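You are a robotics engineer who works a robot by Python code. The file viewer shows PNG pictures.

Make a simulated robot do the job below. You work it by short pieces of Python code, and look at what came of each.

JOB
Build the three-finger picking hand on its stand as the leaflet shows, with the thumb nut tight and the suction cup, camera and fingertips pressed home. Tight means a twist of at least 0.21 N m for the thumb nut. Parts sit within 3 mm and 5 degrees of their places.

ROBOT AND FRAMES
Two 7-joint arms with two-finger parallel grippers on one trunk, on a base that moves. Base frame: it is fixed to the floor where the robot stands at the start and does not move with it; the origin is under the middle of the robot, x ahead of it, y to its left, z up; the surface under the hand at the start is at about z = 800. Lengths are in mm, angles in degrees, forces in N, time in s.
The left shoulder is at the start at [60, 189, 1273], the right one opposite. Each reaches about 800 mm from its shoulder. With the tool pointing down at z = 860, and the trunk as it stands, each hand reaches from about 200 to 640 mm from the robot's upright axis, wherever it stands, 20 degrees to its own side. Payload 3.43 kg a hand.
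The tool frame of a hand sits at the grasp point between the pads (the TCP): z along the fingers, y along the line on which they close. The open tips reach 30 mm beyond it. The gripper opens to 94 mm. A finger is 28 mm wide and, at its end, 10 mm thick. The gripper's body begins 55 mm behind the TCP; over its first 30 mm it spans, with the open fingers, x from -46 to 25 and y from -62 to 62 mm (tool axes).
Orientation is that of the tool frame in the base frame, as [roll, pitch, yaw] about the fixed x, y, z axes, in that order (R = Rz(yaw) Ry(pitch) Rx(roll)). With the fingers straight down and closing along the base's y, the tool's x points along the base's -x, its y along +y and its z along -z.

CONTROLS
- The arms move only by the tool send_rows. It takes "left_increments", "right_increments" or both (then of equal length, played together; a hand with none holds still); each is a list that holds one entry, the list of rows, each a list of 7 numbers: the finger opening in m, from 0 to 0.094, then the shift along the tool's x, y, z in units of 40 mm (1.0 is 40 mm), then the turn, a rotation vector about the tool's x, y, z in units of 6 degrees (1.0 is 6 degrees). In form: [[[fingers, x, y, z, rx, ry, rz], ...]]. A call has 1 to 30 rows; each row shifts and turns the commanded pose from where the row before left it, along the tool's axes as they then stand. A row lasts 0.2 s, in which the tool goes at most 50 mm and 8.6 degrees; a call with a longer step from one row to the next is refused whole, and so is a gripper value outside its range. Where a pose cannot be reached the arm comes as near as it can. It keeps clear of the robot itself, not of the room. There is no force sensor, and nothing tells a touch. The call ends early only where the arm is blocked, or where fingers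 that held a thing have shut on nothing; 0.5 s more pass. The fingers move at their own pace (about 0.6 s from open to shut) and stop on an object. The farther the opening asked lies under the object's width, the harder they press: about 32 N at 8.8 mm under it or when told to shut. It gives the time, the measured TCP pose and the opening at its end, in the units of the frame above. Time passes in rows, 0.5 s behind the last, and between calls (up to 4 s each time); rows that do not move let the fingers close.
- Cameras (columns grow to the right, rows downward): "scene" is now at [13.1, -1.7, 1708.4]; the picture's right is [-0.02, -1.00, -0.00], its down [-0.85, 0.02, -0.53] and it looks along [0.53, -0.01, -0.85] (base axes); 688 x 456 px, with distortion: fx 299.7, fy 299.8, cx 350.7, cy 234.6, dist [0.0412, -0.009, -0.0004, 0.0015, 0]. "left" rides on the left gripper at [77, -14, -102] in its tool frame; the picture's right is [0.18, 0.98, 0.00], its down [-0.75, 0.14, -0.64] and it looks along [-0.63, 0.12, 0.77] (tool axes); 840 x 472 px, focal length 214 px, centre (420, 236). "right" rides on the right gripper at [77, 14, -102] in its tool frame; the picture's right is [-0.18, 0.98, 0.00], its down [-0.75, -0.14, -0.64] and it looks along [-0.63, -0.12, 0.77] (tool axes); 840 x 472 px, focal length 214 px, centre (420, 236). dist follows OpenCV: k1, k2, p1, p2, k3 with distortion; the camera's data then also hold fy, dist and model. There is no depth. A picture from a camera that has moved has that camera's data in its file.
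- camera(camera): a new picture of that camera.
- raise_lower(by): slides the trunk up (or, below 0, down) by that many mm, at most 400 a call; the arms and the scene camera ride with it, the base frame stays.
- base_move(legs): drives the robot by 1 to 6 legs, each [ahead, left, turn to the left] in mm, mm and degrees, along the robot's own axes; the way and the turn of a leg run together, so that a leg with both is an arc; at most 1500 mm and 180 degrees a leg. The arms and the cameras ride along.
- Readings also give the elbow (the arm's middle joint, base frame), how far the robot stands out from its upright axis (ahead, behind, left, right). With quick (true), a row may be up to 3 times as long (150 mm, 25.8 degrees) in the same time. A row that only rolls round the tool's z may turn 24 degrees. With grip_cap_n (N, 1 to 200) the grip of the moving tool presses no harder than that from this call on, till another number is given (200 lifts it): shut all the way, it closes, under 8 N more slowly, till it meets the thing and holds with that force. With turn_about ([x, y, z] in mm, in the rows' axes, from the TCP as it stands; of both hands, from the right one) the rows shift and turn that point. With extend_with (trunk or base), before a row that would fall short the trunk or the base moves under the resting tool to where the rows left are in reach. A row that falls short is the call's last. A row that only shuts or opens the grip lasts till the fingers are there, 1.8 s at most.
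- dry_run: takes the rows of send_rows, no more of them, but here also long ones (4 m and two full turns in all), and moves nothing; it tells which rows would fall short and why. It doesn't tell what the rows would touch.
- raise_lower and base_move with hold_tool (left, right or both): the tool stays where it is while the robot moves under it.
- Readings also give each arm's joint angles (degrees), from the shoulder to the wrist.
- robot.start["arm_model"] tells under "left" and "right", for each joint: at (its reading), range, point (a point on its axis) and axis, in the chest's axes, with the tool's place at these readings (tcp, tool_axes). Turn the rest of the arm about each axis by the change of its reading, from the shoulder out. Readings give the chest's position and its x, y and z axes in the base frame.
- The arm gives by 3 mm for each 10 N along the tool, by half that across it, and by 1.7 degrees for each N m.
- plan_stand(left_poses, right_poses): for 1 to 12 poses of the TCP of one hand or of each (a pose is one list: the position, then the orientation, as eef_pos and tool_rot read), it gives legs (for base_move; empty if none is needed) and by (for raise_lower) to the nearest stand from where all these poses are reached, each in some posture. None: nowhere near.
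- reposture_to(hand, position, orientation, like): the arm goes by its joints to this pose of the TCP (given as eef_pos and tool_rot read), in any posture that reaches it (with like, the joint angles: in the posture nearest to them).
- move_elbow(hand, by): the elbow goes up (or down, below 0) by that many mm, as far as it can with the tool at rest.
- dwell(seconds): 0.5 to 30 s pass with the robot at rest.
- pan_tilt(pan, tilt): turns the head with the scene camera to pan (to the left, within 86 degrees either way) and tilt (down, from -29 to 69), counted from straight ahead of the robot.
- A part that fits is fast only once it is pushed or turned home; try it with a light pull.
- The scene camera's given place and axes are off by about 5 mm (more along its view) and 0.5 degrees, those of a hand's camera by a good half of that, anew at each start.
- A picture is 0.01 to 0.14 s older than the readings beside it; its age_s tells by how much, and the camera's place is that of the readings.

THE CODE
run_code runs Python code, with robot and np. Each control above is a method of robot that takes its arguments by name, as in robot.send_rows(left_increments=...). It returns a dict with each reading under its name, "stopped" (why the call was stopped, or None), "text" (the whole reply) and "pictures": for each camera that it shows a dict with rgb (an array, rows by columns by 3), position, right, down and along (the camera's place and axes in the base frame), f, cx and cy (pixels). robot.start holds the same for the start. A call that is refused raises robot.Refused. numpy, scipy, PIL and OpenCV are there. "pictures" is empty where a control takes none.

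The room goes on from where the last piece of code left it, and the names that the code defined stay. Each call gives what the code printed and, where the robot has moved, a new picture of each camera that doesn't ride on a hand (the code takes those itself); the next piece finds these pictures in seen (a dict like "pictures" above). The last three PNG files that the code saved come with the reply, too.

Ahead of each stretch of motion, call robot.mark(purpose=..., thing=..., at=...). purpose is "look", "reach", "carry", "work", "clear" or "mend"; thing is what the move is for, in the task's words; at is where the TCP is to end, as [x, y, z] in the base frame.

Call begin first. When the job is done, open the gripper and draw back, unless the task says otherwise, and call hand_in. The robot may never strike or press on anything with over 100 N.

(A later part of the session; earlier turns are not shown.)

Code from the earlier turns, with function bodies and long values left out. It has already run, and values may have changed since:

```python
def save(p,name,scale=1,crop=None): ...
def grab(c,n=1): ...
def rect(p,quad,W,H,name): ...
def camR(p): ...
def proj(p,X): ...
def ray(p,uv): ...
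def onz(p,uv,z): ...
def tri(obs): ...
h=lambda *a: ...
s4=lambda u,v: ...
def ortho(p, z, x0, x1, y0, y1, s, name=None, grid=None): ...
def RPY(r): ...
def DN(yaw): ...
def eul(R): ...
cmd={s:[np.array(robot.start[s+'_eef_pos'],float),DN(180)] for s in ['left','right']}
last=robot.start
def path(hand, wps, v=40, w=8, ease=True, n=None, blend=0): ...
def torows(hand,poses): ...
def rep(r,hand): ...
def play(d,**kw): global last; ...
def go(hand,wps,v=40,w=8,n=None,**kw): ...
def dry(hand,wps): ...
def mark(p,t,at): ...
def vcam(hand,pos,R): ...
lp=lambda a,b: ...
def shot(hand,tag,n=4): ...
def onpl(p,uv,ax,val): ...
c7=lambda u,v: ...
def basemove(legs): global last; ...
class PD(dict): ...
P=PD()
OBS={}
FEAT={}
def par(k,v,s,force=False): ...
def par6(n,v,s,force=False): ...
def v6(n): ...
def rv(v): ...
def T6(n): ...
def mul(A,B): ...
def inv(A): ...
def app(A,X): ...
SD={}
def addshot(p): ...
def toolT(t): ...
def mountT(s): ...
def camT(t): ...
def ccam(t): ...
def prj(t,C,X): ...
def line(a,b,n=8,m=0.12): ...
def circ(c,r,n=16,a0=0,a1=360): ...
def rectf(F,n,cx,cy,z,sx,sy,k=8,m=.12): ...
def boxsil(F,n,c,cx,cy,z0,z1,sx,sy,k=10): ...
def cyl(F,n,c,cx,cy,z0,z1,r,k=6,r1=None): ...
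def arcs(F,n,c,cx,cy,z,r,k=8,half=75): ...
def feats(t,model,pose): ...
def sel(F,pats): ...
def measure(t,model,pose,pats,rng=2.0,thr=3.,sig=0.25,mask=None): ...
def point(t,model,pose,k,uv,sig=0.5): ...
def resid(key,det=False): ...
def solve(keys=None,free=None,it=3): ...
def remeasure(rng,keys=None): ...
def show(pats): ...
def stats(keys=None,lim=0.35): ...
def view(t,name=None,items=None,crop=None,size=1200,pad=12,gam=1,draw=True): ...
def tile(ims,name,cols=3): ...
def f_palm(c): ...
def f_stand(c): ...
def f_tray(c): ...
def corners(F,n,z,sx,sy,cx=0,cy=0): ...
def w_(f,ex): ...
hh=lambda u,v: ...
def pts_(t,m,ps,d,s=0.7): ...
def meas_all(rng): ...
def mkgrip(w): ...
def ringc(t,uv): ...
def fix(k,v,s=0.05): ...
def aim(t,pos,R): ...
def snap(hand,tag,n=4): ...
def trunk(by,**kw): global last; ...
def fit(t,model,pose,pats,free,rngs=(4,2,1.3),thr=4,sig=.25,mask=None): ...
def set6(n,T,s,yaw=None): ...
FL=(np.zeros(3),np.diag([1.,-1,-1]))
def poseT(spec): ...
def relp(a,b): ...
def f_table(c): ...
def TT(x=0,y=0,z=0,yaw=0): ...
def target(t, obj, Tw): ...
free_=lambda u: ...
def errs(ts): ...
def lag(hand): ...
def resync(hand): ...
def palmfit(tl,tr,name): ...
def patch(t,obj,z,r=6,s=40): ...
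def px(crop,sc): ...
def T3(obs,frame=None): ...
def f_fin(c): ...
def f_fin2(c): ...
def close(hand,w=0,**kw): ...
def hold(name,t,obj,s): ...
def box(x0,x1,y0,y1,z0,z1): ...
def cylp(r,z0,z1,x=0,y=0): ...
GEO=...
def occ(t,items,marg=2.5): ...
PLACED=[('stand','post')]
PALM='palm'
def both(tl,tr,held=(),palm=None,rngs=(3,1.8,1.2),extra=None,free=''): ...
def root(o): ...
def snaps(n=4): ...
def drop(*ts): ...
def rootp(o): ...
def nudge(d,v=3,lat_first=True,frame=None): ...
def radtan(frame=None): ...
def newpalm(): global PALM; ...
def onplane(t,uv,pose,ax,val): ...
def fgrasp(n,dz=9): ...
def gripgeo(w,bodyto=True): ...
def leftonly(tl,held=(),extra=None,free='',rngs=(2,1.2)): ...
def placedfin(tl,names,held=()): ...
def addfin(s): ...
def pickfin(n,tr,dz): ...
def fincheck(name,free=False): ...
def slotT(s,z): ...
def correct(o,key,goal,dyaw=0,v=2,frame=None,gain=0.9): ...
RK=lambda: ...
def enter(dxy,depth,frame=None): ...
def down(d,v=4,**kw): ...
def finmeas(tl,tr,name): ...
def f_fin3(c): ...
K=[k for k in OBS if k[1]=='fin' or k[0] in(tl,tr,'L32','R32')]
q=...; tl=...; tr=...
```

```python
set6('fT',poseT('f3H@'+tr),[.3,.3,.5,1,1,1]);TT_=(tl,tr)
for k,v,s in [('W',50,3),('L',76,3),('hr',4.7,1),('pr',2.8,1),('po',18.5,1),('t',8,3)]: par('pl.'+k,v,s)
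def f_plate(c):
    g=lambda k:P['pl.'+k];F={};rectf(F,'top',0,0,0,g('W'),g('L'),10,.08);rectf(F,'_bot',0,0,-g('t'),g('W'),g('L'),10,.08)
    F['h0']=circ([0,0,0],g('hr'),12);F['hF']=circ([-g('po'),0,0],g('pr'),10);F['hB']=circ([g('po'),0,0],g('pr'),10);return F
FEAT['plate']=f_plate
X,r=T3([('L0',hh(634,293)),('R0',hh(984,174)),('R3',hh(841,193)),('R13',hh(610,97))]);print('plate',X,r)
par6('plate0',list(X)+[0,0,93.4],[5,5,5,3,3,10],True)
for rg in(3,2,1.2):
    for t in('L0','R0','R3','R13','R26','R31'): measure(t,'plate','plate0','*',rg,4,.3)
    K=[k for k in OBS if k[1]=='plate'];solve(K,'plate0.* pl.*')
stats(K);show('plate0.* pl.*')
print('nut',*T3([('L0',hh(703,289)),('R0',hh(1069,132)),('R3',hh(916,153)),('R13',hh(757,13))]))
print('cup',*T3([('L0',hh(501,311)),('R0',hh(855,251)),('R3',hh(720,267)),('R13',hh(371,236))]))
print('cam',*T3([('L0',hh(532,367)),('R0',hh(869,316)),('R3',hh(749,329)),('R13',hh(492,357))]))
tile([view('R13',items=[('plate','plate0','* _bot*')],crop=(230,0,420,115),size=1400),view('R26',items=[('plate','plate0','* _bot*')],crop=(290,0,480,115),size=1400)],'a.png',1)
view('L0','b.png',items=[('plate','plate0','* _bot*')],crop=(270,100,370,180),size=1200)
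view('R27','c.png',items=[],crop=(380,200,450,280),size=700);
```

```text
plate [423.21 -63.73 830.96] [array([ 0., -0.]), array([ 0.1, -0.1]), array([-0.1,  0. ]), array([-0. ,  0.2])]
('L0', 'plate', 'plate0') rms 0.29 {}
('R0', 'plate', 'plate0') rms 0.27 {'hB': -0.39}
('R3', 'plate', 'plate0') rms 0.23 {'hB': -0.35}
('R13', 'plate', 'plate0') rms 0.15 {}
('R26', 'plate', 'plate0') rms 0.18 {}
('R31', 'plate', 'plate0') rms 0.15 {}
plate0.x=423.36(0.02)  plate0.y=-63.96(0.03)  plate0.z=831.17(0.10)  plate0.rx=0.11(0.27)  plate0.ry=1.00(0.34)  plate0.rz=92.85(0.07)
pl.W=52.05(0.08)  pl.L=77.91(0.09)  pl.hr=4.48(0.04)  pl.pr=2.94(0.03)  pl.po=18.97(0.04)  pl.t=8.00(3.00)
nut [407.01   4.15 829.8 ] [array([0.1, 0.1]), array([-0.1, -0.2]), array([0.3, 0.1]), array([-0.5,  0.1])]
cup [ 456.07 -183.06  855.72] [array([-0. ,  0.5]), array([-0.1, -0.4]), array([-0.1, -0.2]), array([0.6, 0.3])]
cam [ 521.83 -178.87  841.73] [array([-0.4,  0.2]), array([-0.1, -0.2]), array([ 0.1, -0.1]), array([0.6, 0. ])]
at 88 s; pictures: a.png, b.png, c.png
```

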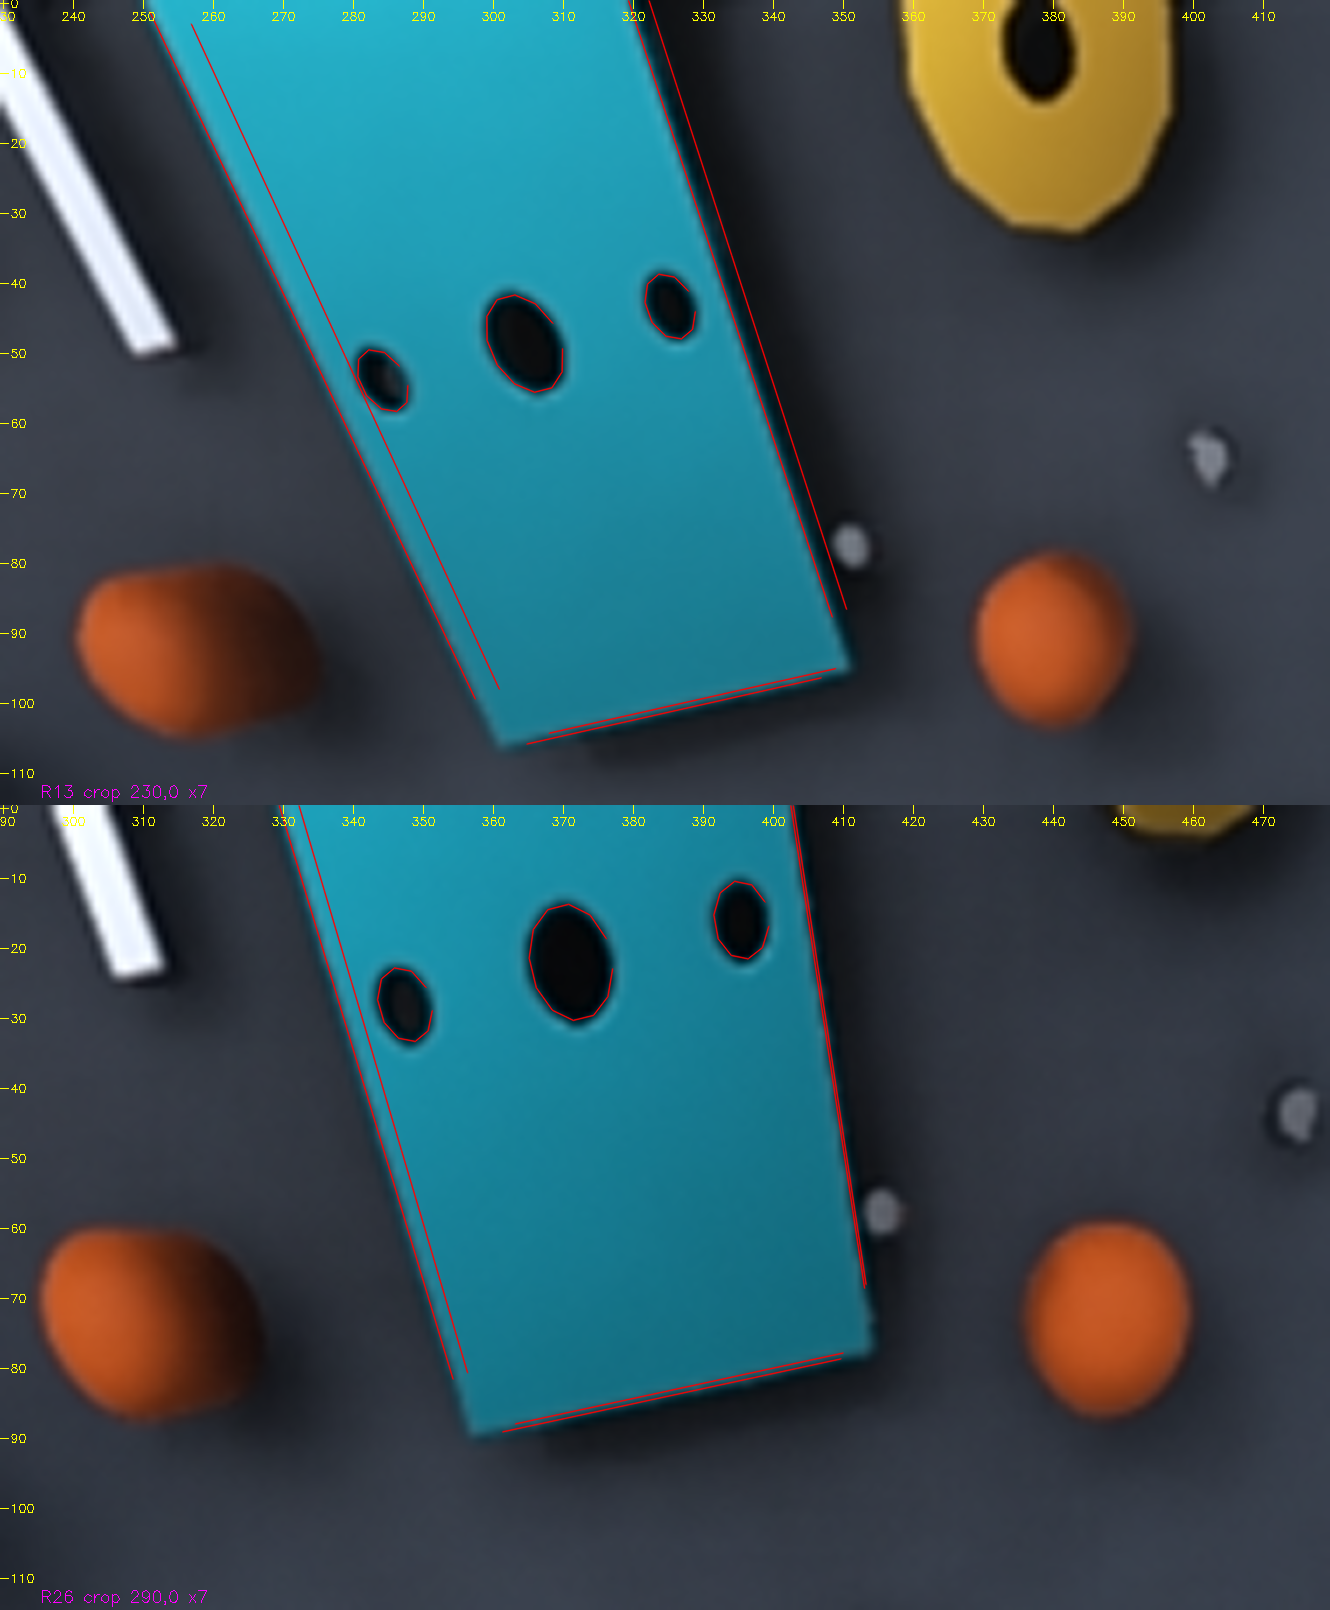

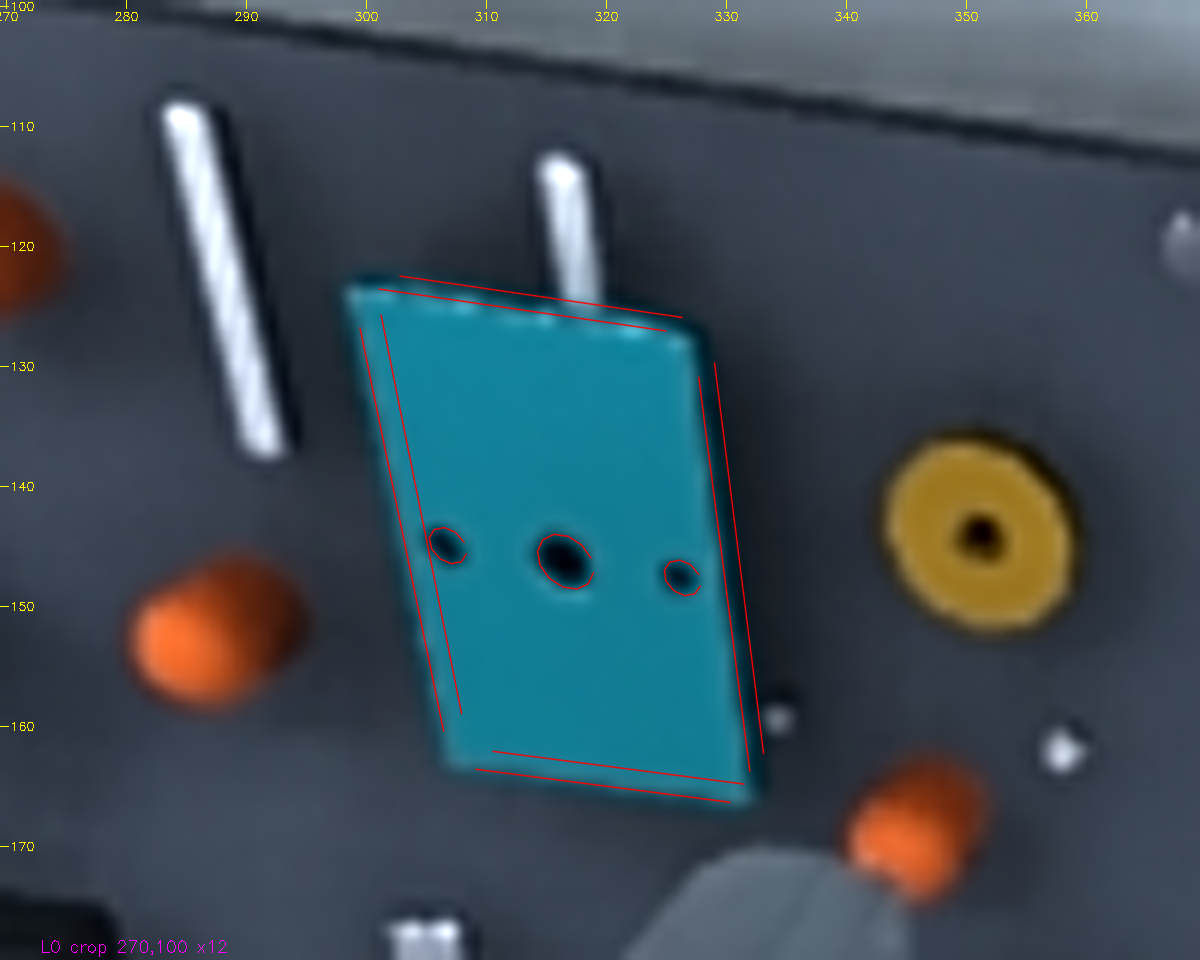

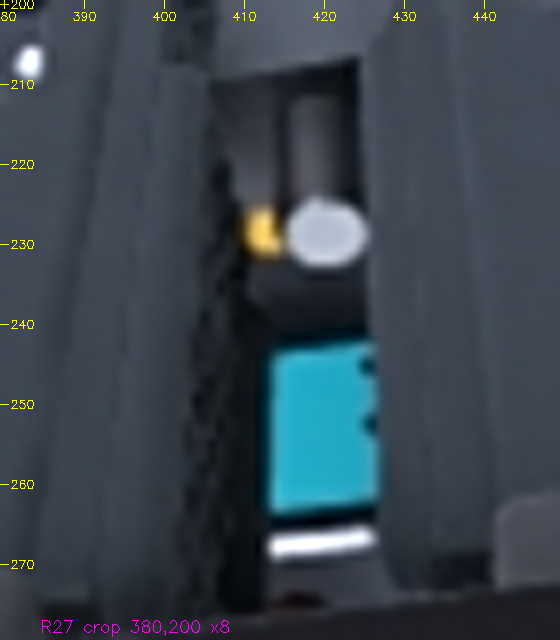

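```python
drop(*TT_);PLACED.append(('fT','finP'))
c0=cmd['right'][0]+[0,0,1.2];R=cmd['right'][1]
mark('clear','finger',c0+[0,0,45])
play({'right':[(c0,R,0),(c0,R,30)]})
G=(T6('plate0')[0]+[0,0,25.8],DN(P['plate0.rz']+90));p,Rg=aim('R31',*G)
mark('reach','plate',p+[0,0,22])
go('right',[(c0+[0,0,40],R,30,18),(c0+[0,-35,58],R,30),([430,90,1050],DN(240),66),(p+[0,20,90],DN(190),66),(p+[0,0,22],Rg,66,22)],v=38)
tl,tr=snaps();newpalm();placedfin(tl,['fT'])
for rg in (3,1.5): measure(tr,'plate','plate0','*',rg,4,.25,occ(tr,[]));measure(tr,'tray','tray','plL plF plB',rg,4,.3,occ(tr,[]));solve([k for k in OBS if k[0]==tr],'s%s.*'%tr)
stats([k for k in OBS if k[0]==tr]);errs([tr])
view(tr,'a.png',crop=(100,0,800,300),size=1500);view(tl,'b.png',items=[('stand','stand','_post* _ptop*'),('palm',PALM,'_pin?')],crop=(575,150,665,215),size=1100);
```

```text
right t 88.7 pos [433.6 262.7 996.3] rot [179.9, 0.1, -86.7] w 30.3 | read-cmd [-1.15 -1.49 -0.41] [-0.18  0.46  0.03] stopped None
right t 93.6 pos [423.4 -63.1 878.2] rot [180.0, 0.1, -177.0] w 66.0 | read-cmd [-0.78  0.29 -1.36] [ 0.1   0.29 -0.05] stopped None
palm_6 in stand [-0.47  0.25 89.    0.03  0.08 -0.27] +- [0.14 0.2  0.09 0.03 0.03 0.09]
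fT in palm_6 [-0.25 50.61  0.84 -0.04  0.21 89.97] +- [0.2  0.12 0.18 0.2  0.11 0.17]
 peg [ -0.39  58.02 179.7 ]
('R36', 'plate', 'plate0') rms 0.15 {}
('R36', 'tray', 'tray') rms 0.06 {}
R36 [-0.09  0.46  0.42 -0.07 -0.05 -0.04] fit-read [0.91 0.52 1.04] fit-cmd [ 0.13  0.81 -0.32] [ 0.06  0.24 -0.15]
at 94 s; pictures: scene, a.png, b.png
```

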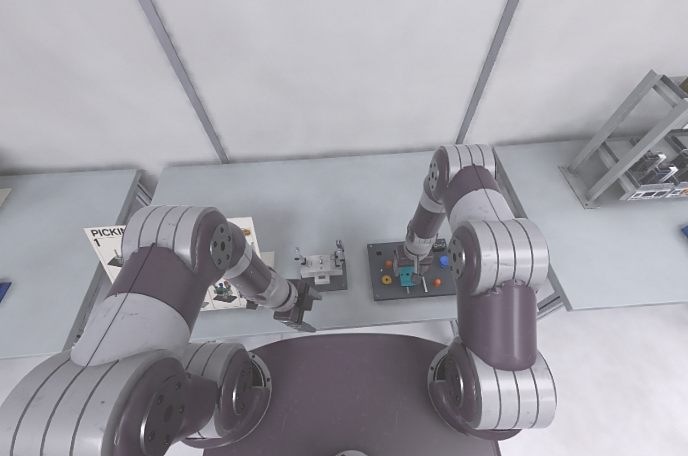

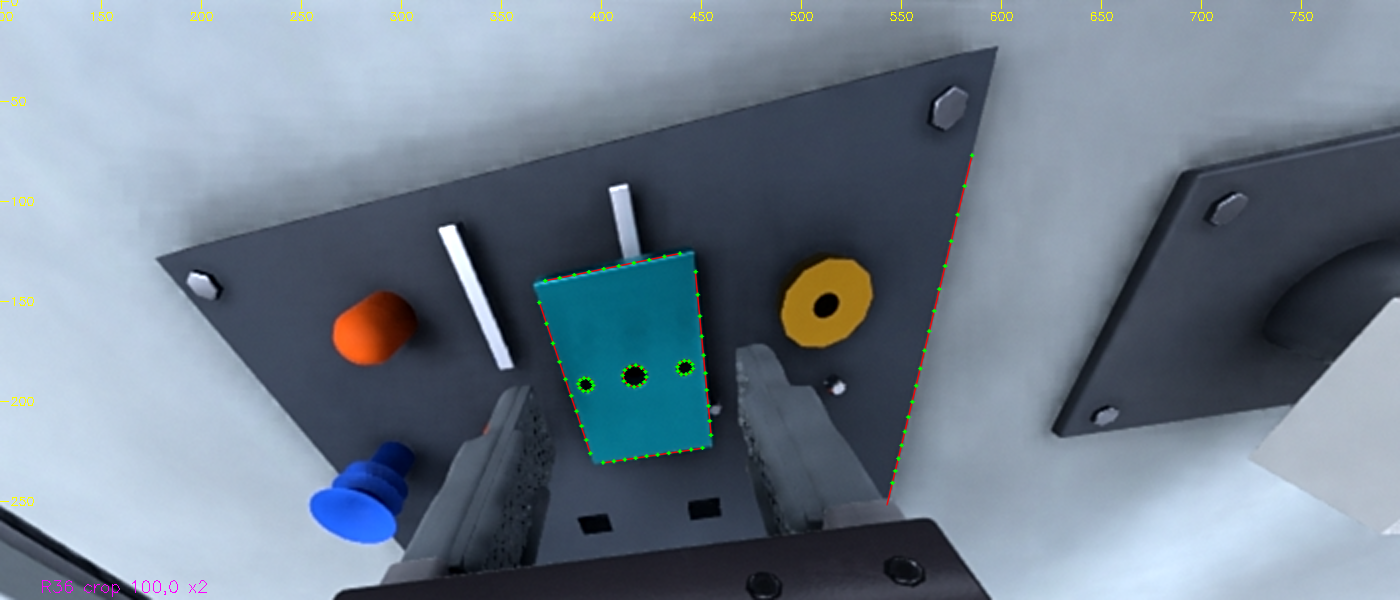

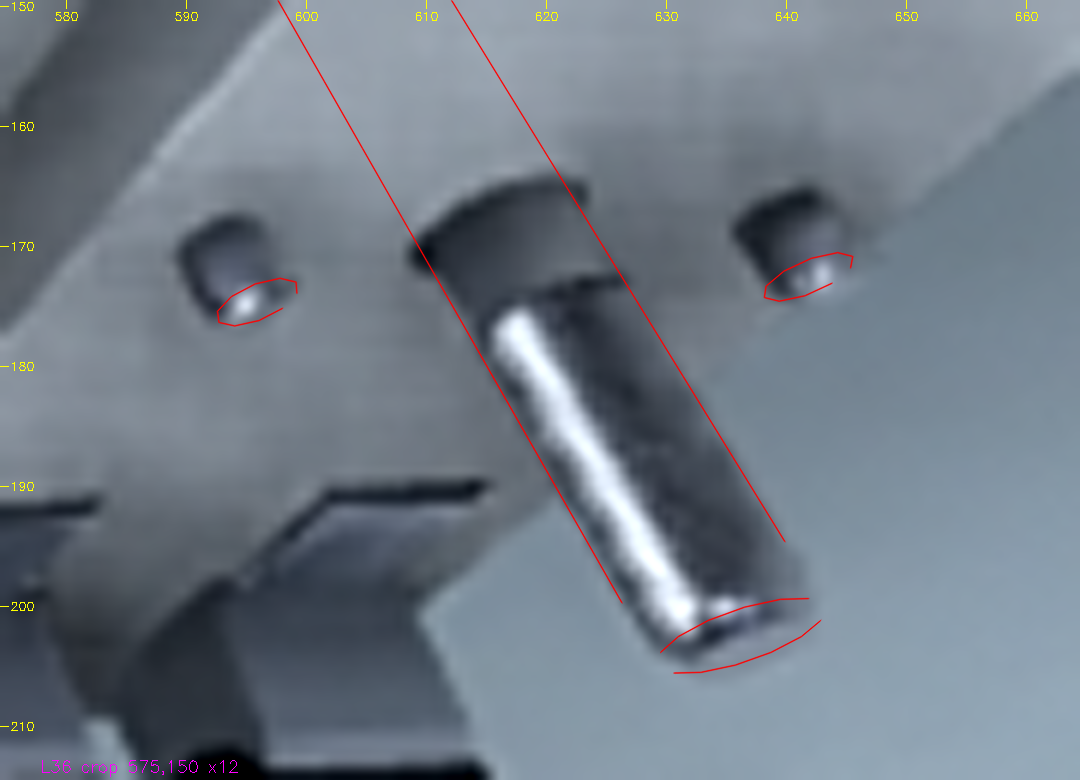

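```python
def f_rul(c):
    F={}
    for d in (0,4,8,12): F['a%d'%d]=line([-10,P['pl.L']/2,-d],[-3,P['pl.L']/2,-d],2,0);F['b%d'%d]=line([26,-20,-d],[26,-10,-d],2,0)
    return F
FEAT['rul']=f_rul
X=snap('right','R36b',16);X['pose']='R36'
tile([view('R36b',items=[('rul','plate0','a*')],crop=(360,105,455,150),size=1200,gam=.5),view('R13',items=[('rul','plate0','b*')],crop=(300,45,395,90),size=1200,gam=.5)],'a.png',1)
view('R36b','b.png',items=[],crop=(480,115,550,185),size=900,gam=.55)
view('R36b','c.png',items=[],crop=(245,135,325,280),size=1200,gam=.7)
print(T3([('R36',(100+610/2-.25,186/2-.25)),('R0',px((380,0),7)(783,290)),('L0',px((270,100),12)(540,153))],'tray'))
print(T3([('R36',(100+513/2-.25,367/2-.25)),('R13',px((230,0),7)(178,345)),('R26',px((290,0),7)(165,968-805))],'tray'),P['tray.z'])
```

```text
(array([-90.95,  24.86,   7.51]), [array([-1.3, -0.8]), array([0.2, 0.2]), array([0.2, 0.2])])
(array([-40.34, -25.31,   7.41]), [array([ 0.4, -0.2]), array([-0.2,  0.1]), array([-0.2, -0. ])]) 815.5264283676806
at 94 s; pictures: a.png, b.png, c.png
```

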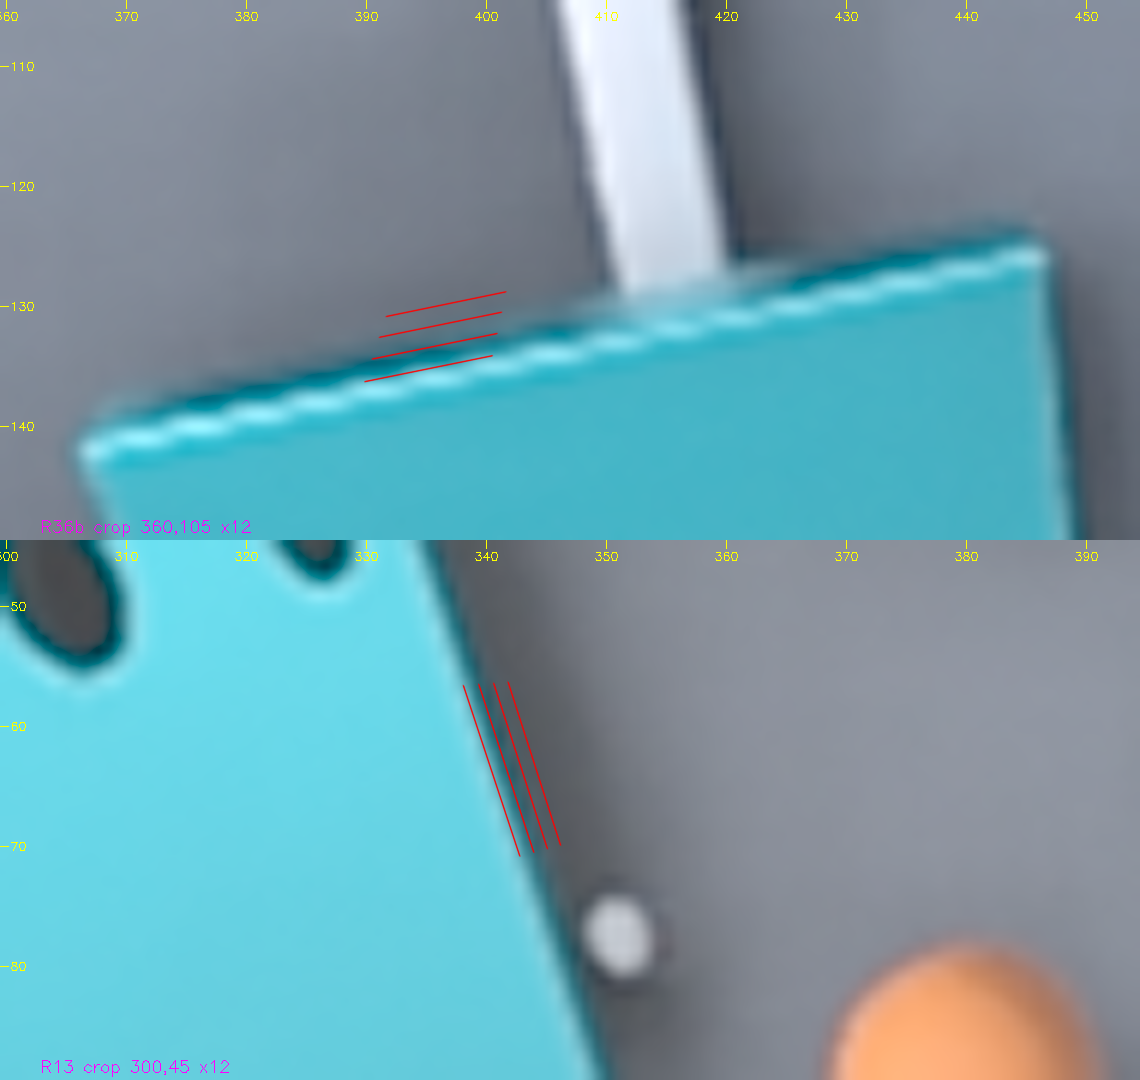

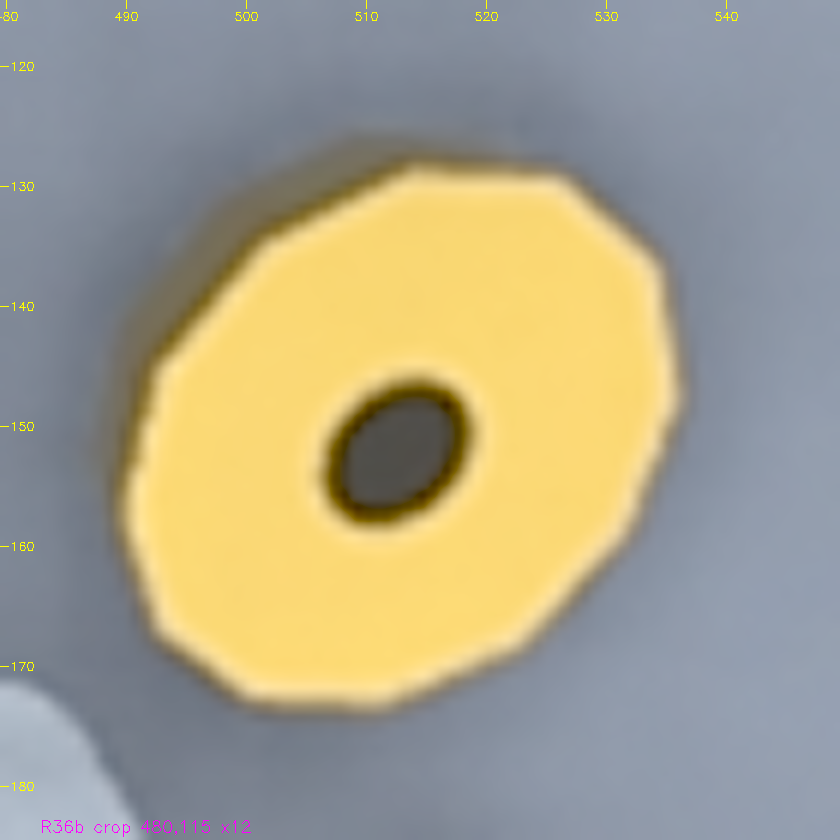

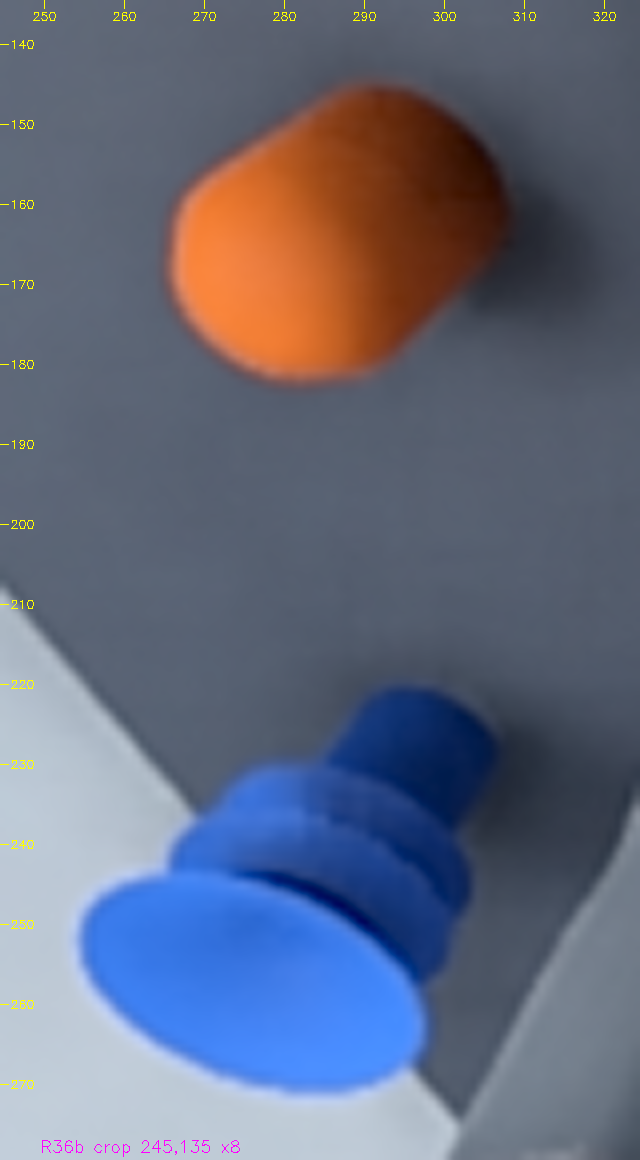

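```python
fix('pl.t',8,.3)
G=(T6('plate0')[0]+[0,0,24.0],DN(P['plate0.rz']+90));p,R=aim('R36',*G)
mark('reach','plate',p)
ps=path('right',[(p,R,66)],v=10);ps+=[(p,R,66),(p,R,0)];play({'right':ps})
set6('plH',mul(inv(mul(G,FL)),T6('plate0')),[1.2,.5,1.2,1.5,1.5,.4])
def over(Tw,name,off=(0,0.3,0.7)):
    Tt=mul(Tw,inv(mul(FL,(T6(name)[0],rv([0,0,P[name+'.rz']])))));return Tt[0]+off,rv([0.05,-.3,0])@Tt[1]
p,R=over(mul(T6('stand'),TT(z=124+8+5,yaw=-.25)),'plH');c0=cmd['right'][0].copy();print(p,eul(R))
assert 48<last['right_gripper_width']<53
w=[(c0+[0,0,40],cmd['right'][1],None,16),([430,20,1010],DN(140)),([438,100,1052],DN(105)),([p[0],p[1]-6,1052],R),([p[0],p[1],1040],R,None,14),(p+[0,0,12],R,None,24),(p,R,None,6)]
mark('carry','plate',p)
go('right',w,v=35)
GEO['plate']=[box(-26,26,-39,39,-8,0)]
def plmeas(tl,tr,o):
    def f(rg):
        fr=[('fT','finP')]
        measure(tl,'plate',o,'topB topR _botF _botL topF topL',rg,4,.3,occ(tl,fr+[('tool@'+tr,gripgeo(SD[tr]['w']))]))
        measure(tr,'plate',o,'*',rg,4,.25,occ(tr,fr+([('stand',[cylp(4,poseT(o)[0][2]-P['stand.z'],125)])] if poseT(o)[0][2]<931 else [])))
    return f
def plcheck(free=False):
    tl,tr=snaps();o='plH@'+tr
    both(tl,tr,[(o,'plate')],extra=plmeas(tl,tr,o),free='plH.*' if free else '',rngs=(3,2.5,1.5,1.2));relp(o,PALM)
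    q=app(mul(inv(T6('stand')),poseT(o)),[0,0,-8]);print('bottom in stand',q);return tl,tr,q
tl,tr,q=plcheck(True);show('plH.*')
view(tl,'b.png',crop=(530,80,840,472),size=1200);view(tr,'a.png',crop=(290,0,560,280),size=1150);
```

```text
right t 95.5 pos [423.9 -65.2 854.5] rot [179.9, -0.1, -177.1] w 52.1 | read-cmd [ 0.67 -0.43 -0.99] [ 0.16  0.34 -0.1 ] stopped None
[438.6  206.32 968.02] [179.68  -0.04  93.14]
right t 100.7 pos [439.  206.9 967.7] rot [179.8, 0.0, 93.3] w 52.1 | read-cmd [ 0.4   0.58 -0.32] [-0.05  0.12  0.16] stopped None
L37/palm 0.33 L37/stand 0.07 L37/table 0.22 R37/palm 0.28 R37/stand 0.16 R37/tray 0.02 L37/plate 0.47 R37/plate 0.33
palm_6 in stand [-0.35  0.29 88.97  0.05  0.07 -0.23] +- [0.11 0.13 0.09 0.03 0.03 0.08]
R37 [-0.88 -0.09  0.47 -0.02  0.03  0.02] fit-read [-0.24  0.44  0.18] fit-cmd [ 0.16  1.03 -0.13] [-0.06  0.14  0.16]
plH@R37 in palm_6 [ 0.51  0.53 48.07  1.76  0.25  0.18] +- [0.11 0.11 0.1  0.11 0.14 0.13]
bottom in stand [  0.17   1.02 129.05]
plH.x=-0.54(0.09)  plH.y=0.09(0.04)  plH.z=-24.52(0.15)  plH.rx=0.47(0.14)  plH.ry=-1.83(0.12)  plH.rz=-89.96(0.10)
at 101 s; pictures: scene, b.png, a.png
```

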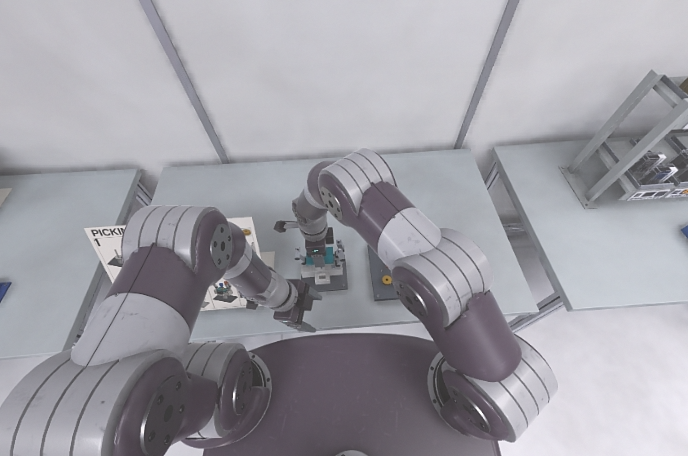

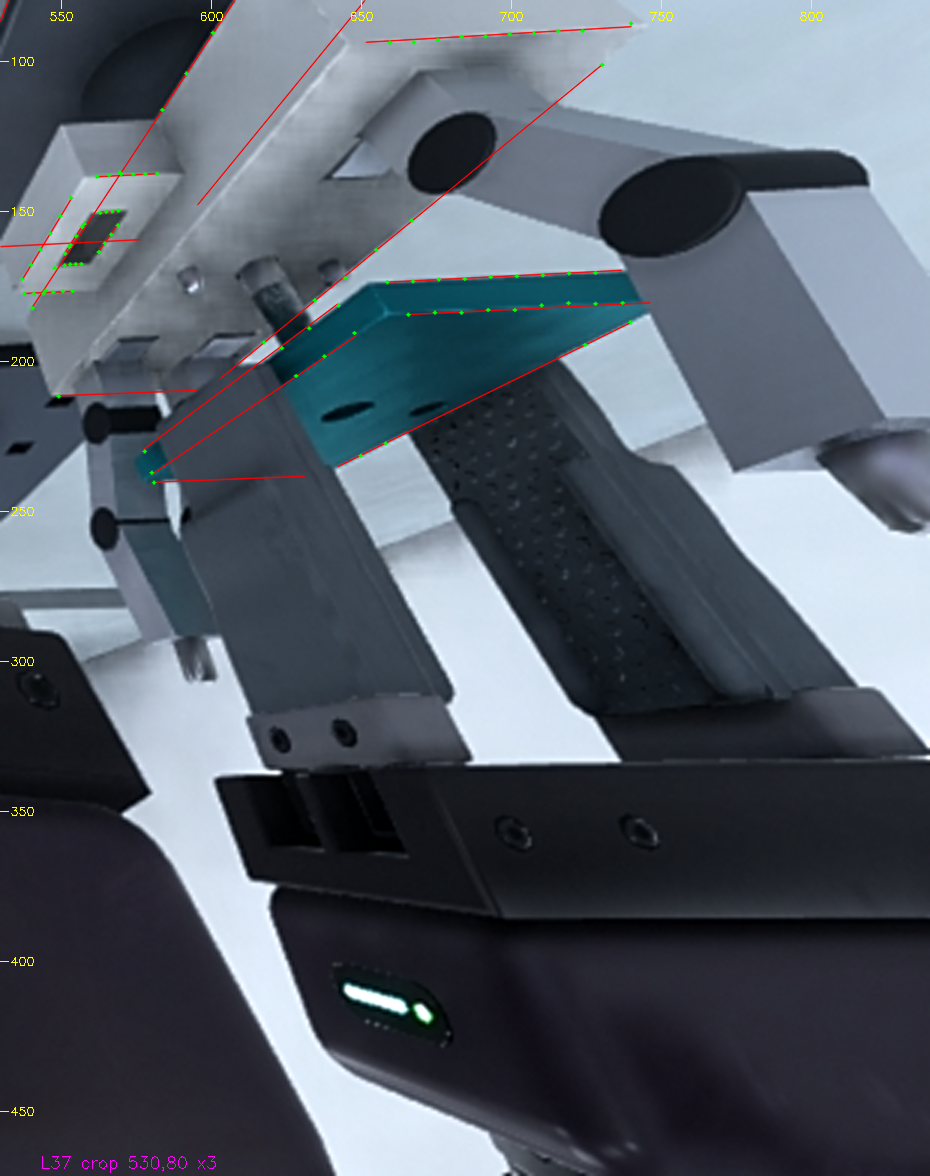

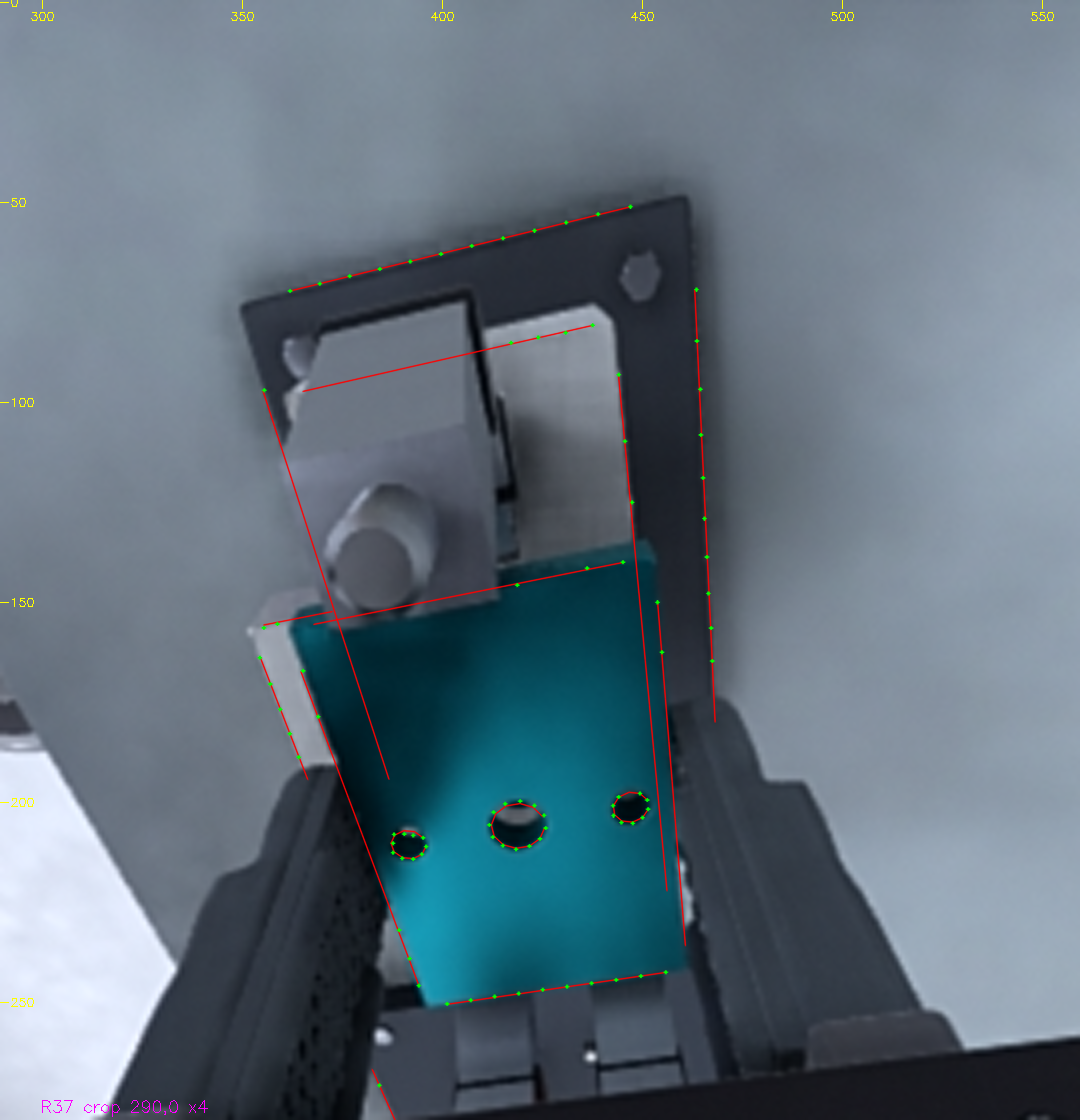

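```python
def correct(o,key,goal,rot=(0,0,0),v=2,frame=None,gain=0.9):
    Fm=T6(frame or PALM);K=app(poseT(o),key);G=app(Fm,goal);tcp=toolT(o.split('@')[1])[0]
    Rz=rv(Fm[1]@np.array(rot,float));e=G-K;e[:2]*=gain;d=e+(K-tcp)-Rz@(K-tcp);c0=cmd['right'][0];R=Rz@cmd['right'][1]
    return go('right',[(c0+[d[0],d[1],d[2]*.6],R,None,v),(c0+d,R,None,v)])
correct('plH@'+tr,[0,0,-8],[-.2,0.1,125.8],(-1.6,0,-.18),1.5,'stand')
tl,tr,q=plcheck()
```

```text
right t 101.7 pos [438.3 206.2 965.5] rot [180.0, 1.3, 92.9] w 52.1 | read-cmd [ 0.03 -0.18  0.75] [ 0.24  0.34 -0.06] stopped None
L38/palm 0.32 L38/stand 0.09 L38/table 0.22 R38/palm 0.20 R38/stand 0.13 R38/tray 0.09 L38/plate 0.37 R38/plate 0.38
palm_6 in stand [-0.34  0.07 88.95  0.05  0.07 -0.23] +- [0.11 0.13 0.09 0.03 0.03 0.08]
R38 [-1.   -0.24  0.25 -0.01  0.03 -0.02] fit-read [-0.54  0.27 -0.63] fit-cmd [-0.51  0.09  0.12] [ 0.21  0.4  -0.05]
plH@R38 in palm_6 [-0.66 -0.65 45.11  0.44  0.48 -0.21] +- [0.1  0.08 0.1  0.06 0.06 0.08]
bottom in stand [ -1.02  -0.54 126.05]
at 102 s; pictures: scene
```

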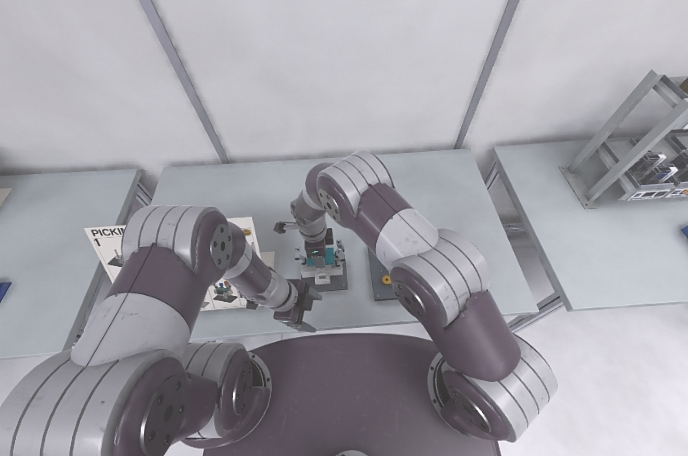

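```python
drop(tl,tr);mark('carry','plate',cmd['right'][0]-[0,0,37])
z0=last['right_eef_pos'][2]
enter([0.65,0.5],7)
if z0-last['right_eef_pos'][2]>5: down(19,5)
tl,tr,q=plcheck()
view(tl,'b.png',crop=(530,80,840,472),size=1200,draw=False);view(tr,'a.png',crop=(290,0,560,280),size=1150);
```

```text
right t 103.2 pos [438.5 207.8 957.9] rot [180.0, 1.3, 92.9] w 52.1 | read-cmd [-0.39  0.89  0.15] [ 0.24  0.34 -0.06] stopped None
right t 104.6 pos [438.7 208.  938.4] rot [180.0, 1.3, 92.9] w 52.1 | read-cmd [-0.19  1.09 -0.35] [ 0.24  0.34 -0.06] stopped None
L39/palm 0.31 L39/stand 0.07 L39/table 0.21 R39/palm 0.19 R39/stand 0.18 R39/tray 0.23 L39/plate 0.52 R39/plate 0.19
palm_6 in stand [-0.49  0.28 88.98  0.05  0.06 -0.38] +- [0.13 0.12 0.09 0.03 0.03 0.09]
R39 [-0.88 -0.21  0.61  0.01  0.07  0.01] fit-read [-0.4  -0.8  -0.03] fit-cmd [-0.59  0.29 -0.38] [ 0.19  0.43 -0.06]
plH@R39 in palm_6 [ 0.09 -0.18 18.57  0.43  0.53 -0.06] +- [0.13 0.07 0.13 0.06 0.07 0.1 ]
bottom in stand [-0.47  0.15 99.55]
at 105 s; pictures: scene, b.png, a.png
```

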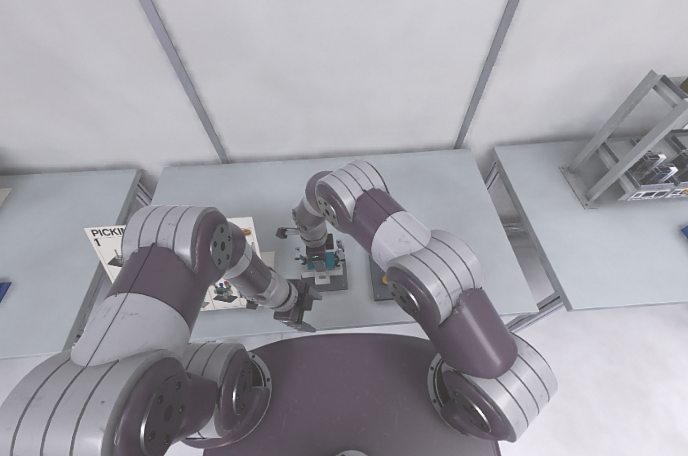

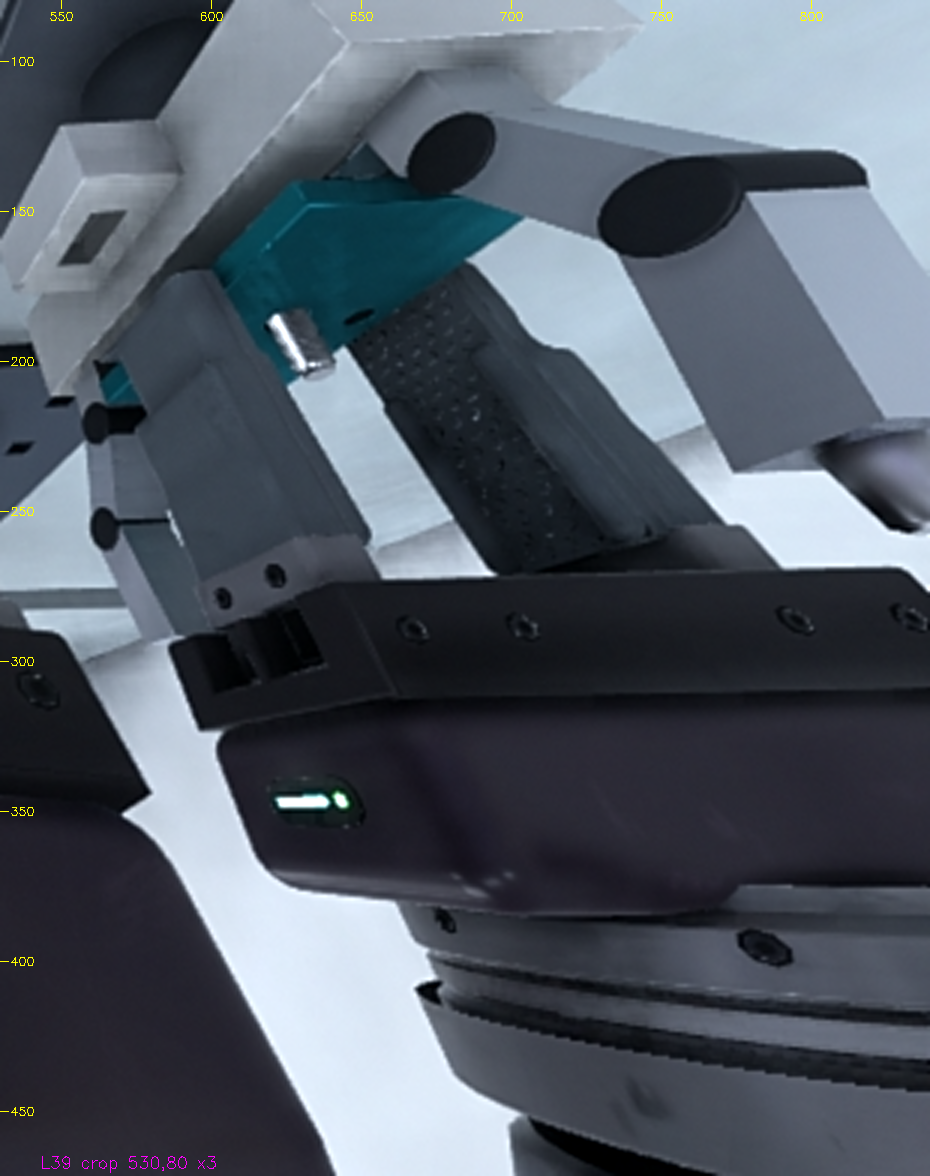

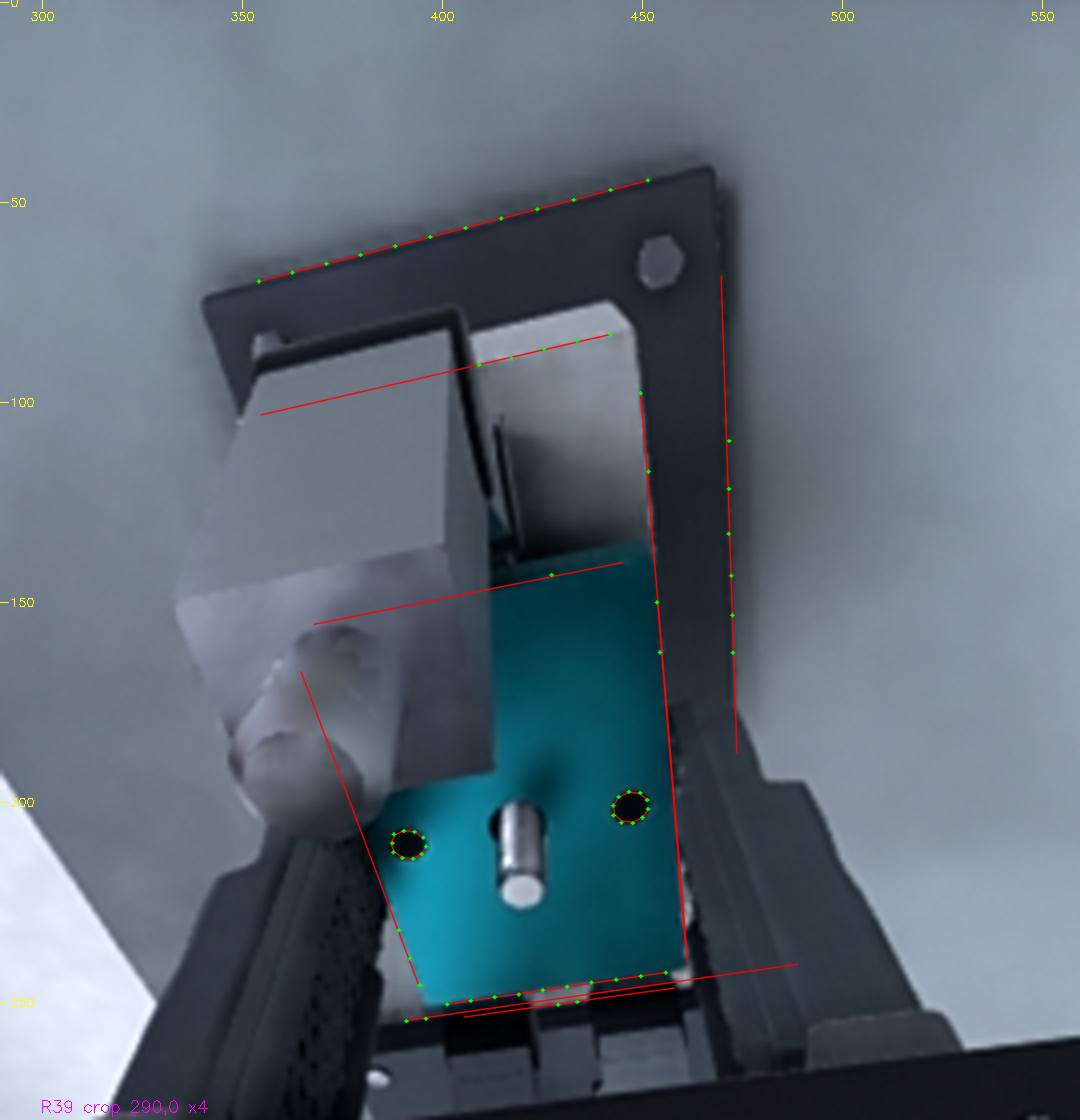

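```python
enter([0.25,0.0],7.5)
tl,tr,q=plcheck()
if q[2]<93.6:
    drop(tl,tr);down(q[2]-89+1.5,2);tl,tr,q=plcheck()
view(tl,'b.png',crop=(530,80,840,400),size=1200,draw=False);view(tr,'a.png',crop=(290,0,560,280),size=900,draw=False);
```

```text
right t 105.9 pos [438.8 207.4 931.7] rot [180.0, 1.2, 92.9] w 52.1 | read-cmd [-0.34  0.48  0.45] [ 0.34  0.35 -0.06] stopped None
L40/palm 0.33 L40/stand 0.08 L40/table 0.23 R40/palm 0.17 R40/stand 0.29 R40/tray 0.16 L40/plate 0.43 R40/plate 0.32
palm_6 in stand [-0.36  0.17 88.96  0.05  0.06 -0.28] +- [0.12 0.12 0.09 0.03 0.03 0.08]
R40 [-0.32 -0.23  0.44 -0.01  0.06 -0.03] fit-read [ 0.09 -0.53  0.11] fit-cmd [-0.25 -0.05  0.56] [ 0.26  0.41 -0.06]
plH@R40 in palm_6 [ 0.55 -0.41 12.03  0.5   0.5  -0.16] +- [0.11 0.07 0.12 0.06 0.07 0.09]
bottom in stand [ 0.12 -0.18 92.99]
right t 107.0 pos [439.2 206.7 928.6] rot [179.7, 1.7, 92.9] w 52.1 | read-cmd [ 0.06 -0.22  2.84] [-0.14  0.02 -0.06] stopped None
L41/palm 0.40 L41/stand 0.07 L41/table 0.24 R41/palm 0.33 R41/stand 0.23 R41/tray 0.29 L41/plate 0.51 R41/plate 0.37
palm_6 in stand [-0.18  0.35 88.94  0.05  0.06 -0.23] +- [0.12 0.13 0.09 0.03 0.03 0.09]
R41 [-0.49 -0.1   0.16  0.09  0.06 -0.04] fit-read [-0.35  0.53 -0.68] fit-cmd [-0.29  0.31  2.16] [-0.04  0.09 -0.1 ]
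plH@R41 in palm_6 [ 0.47 -0.37  8.17  0.19  0.19 -0.26] +- [0.12 0.07 0.14 0.06 0.07 0.1 ]
bottom in stand [ 0.27  0.   89.11]
at 107 s; pictures: scene, b.png, a.png
```

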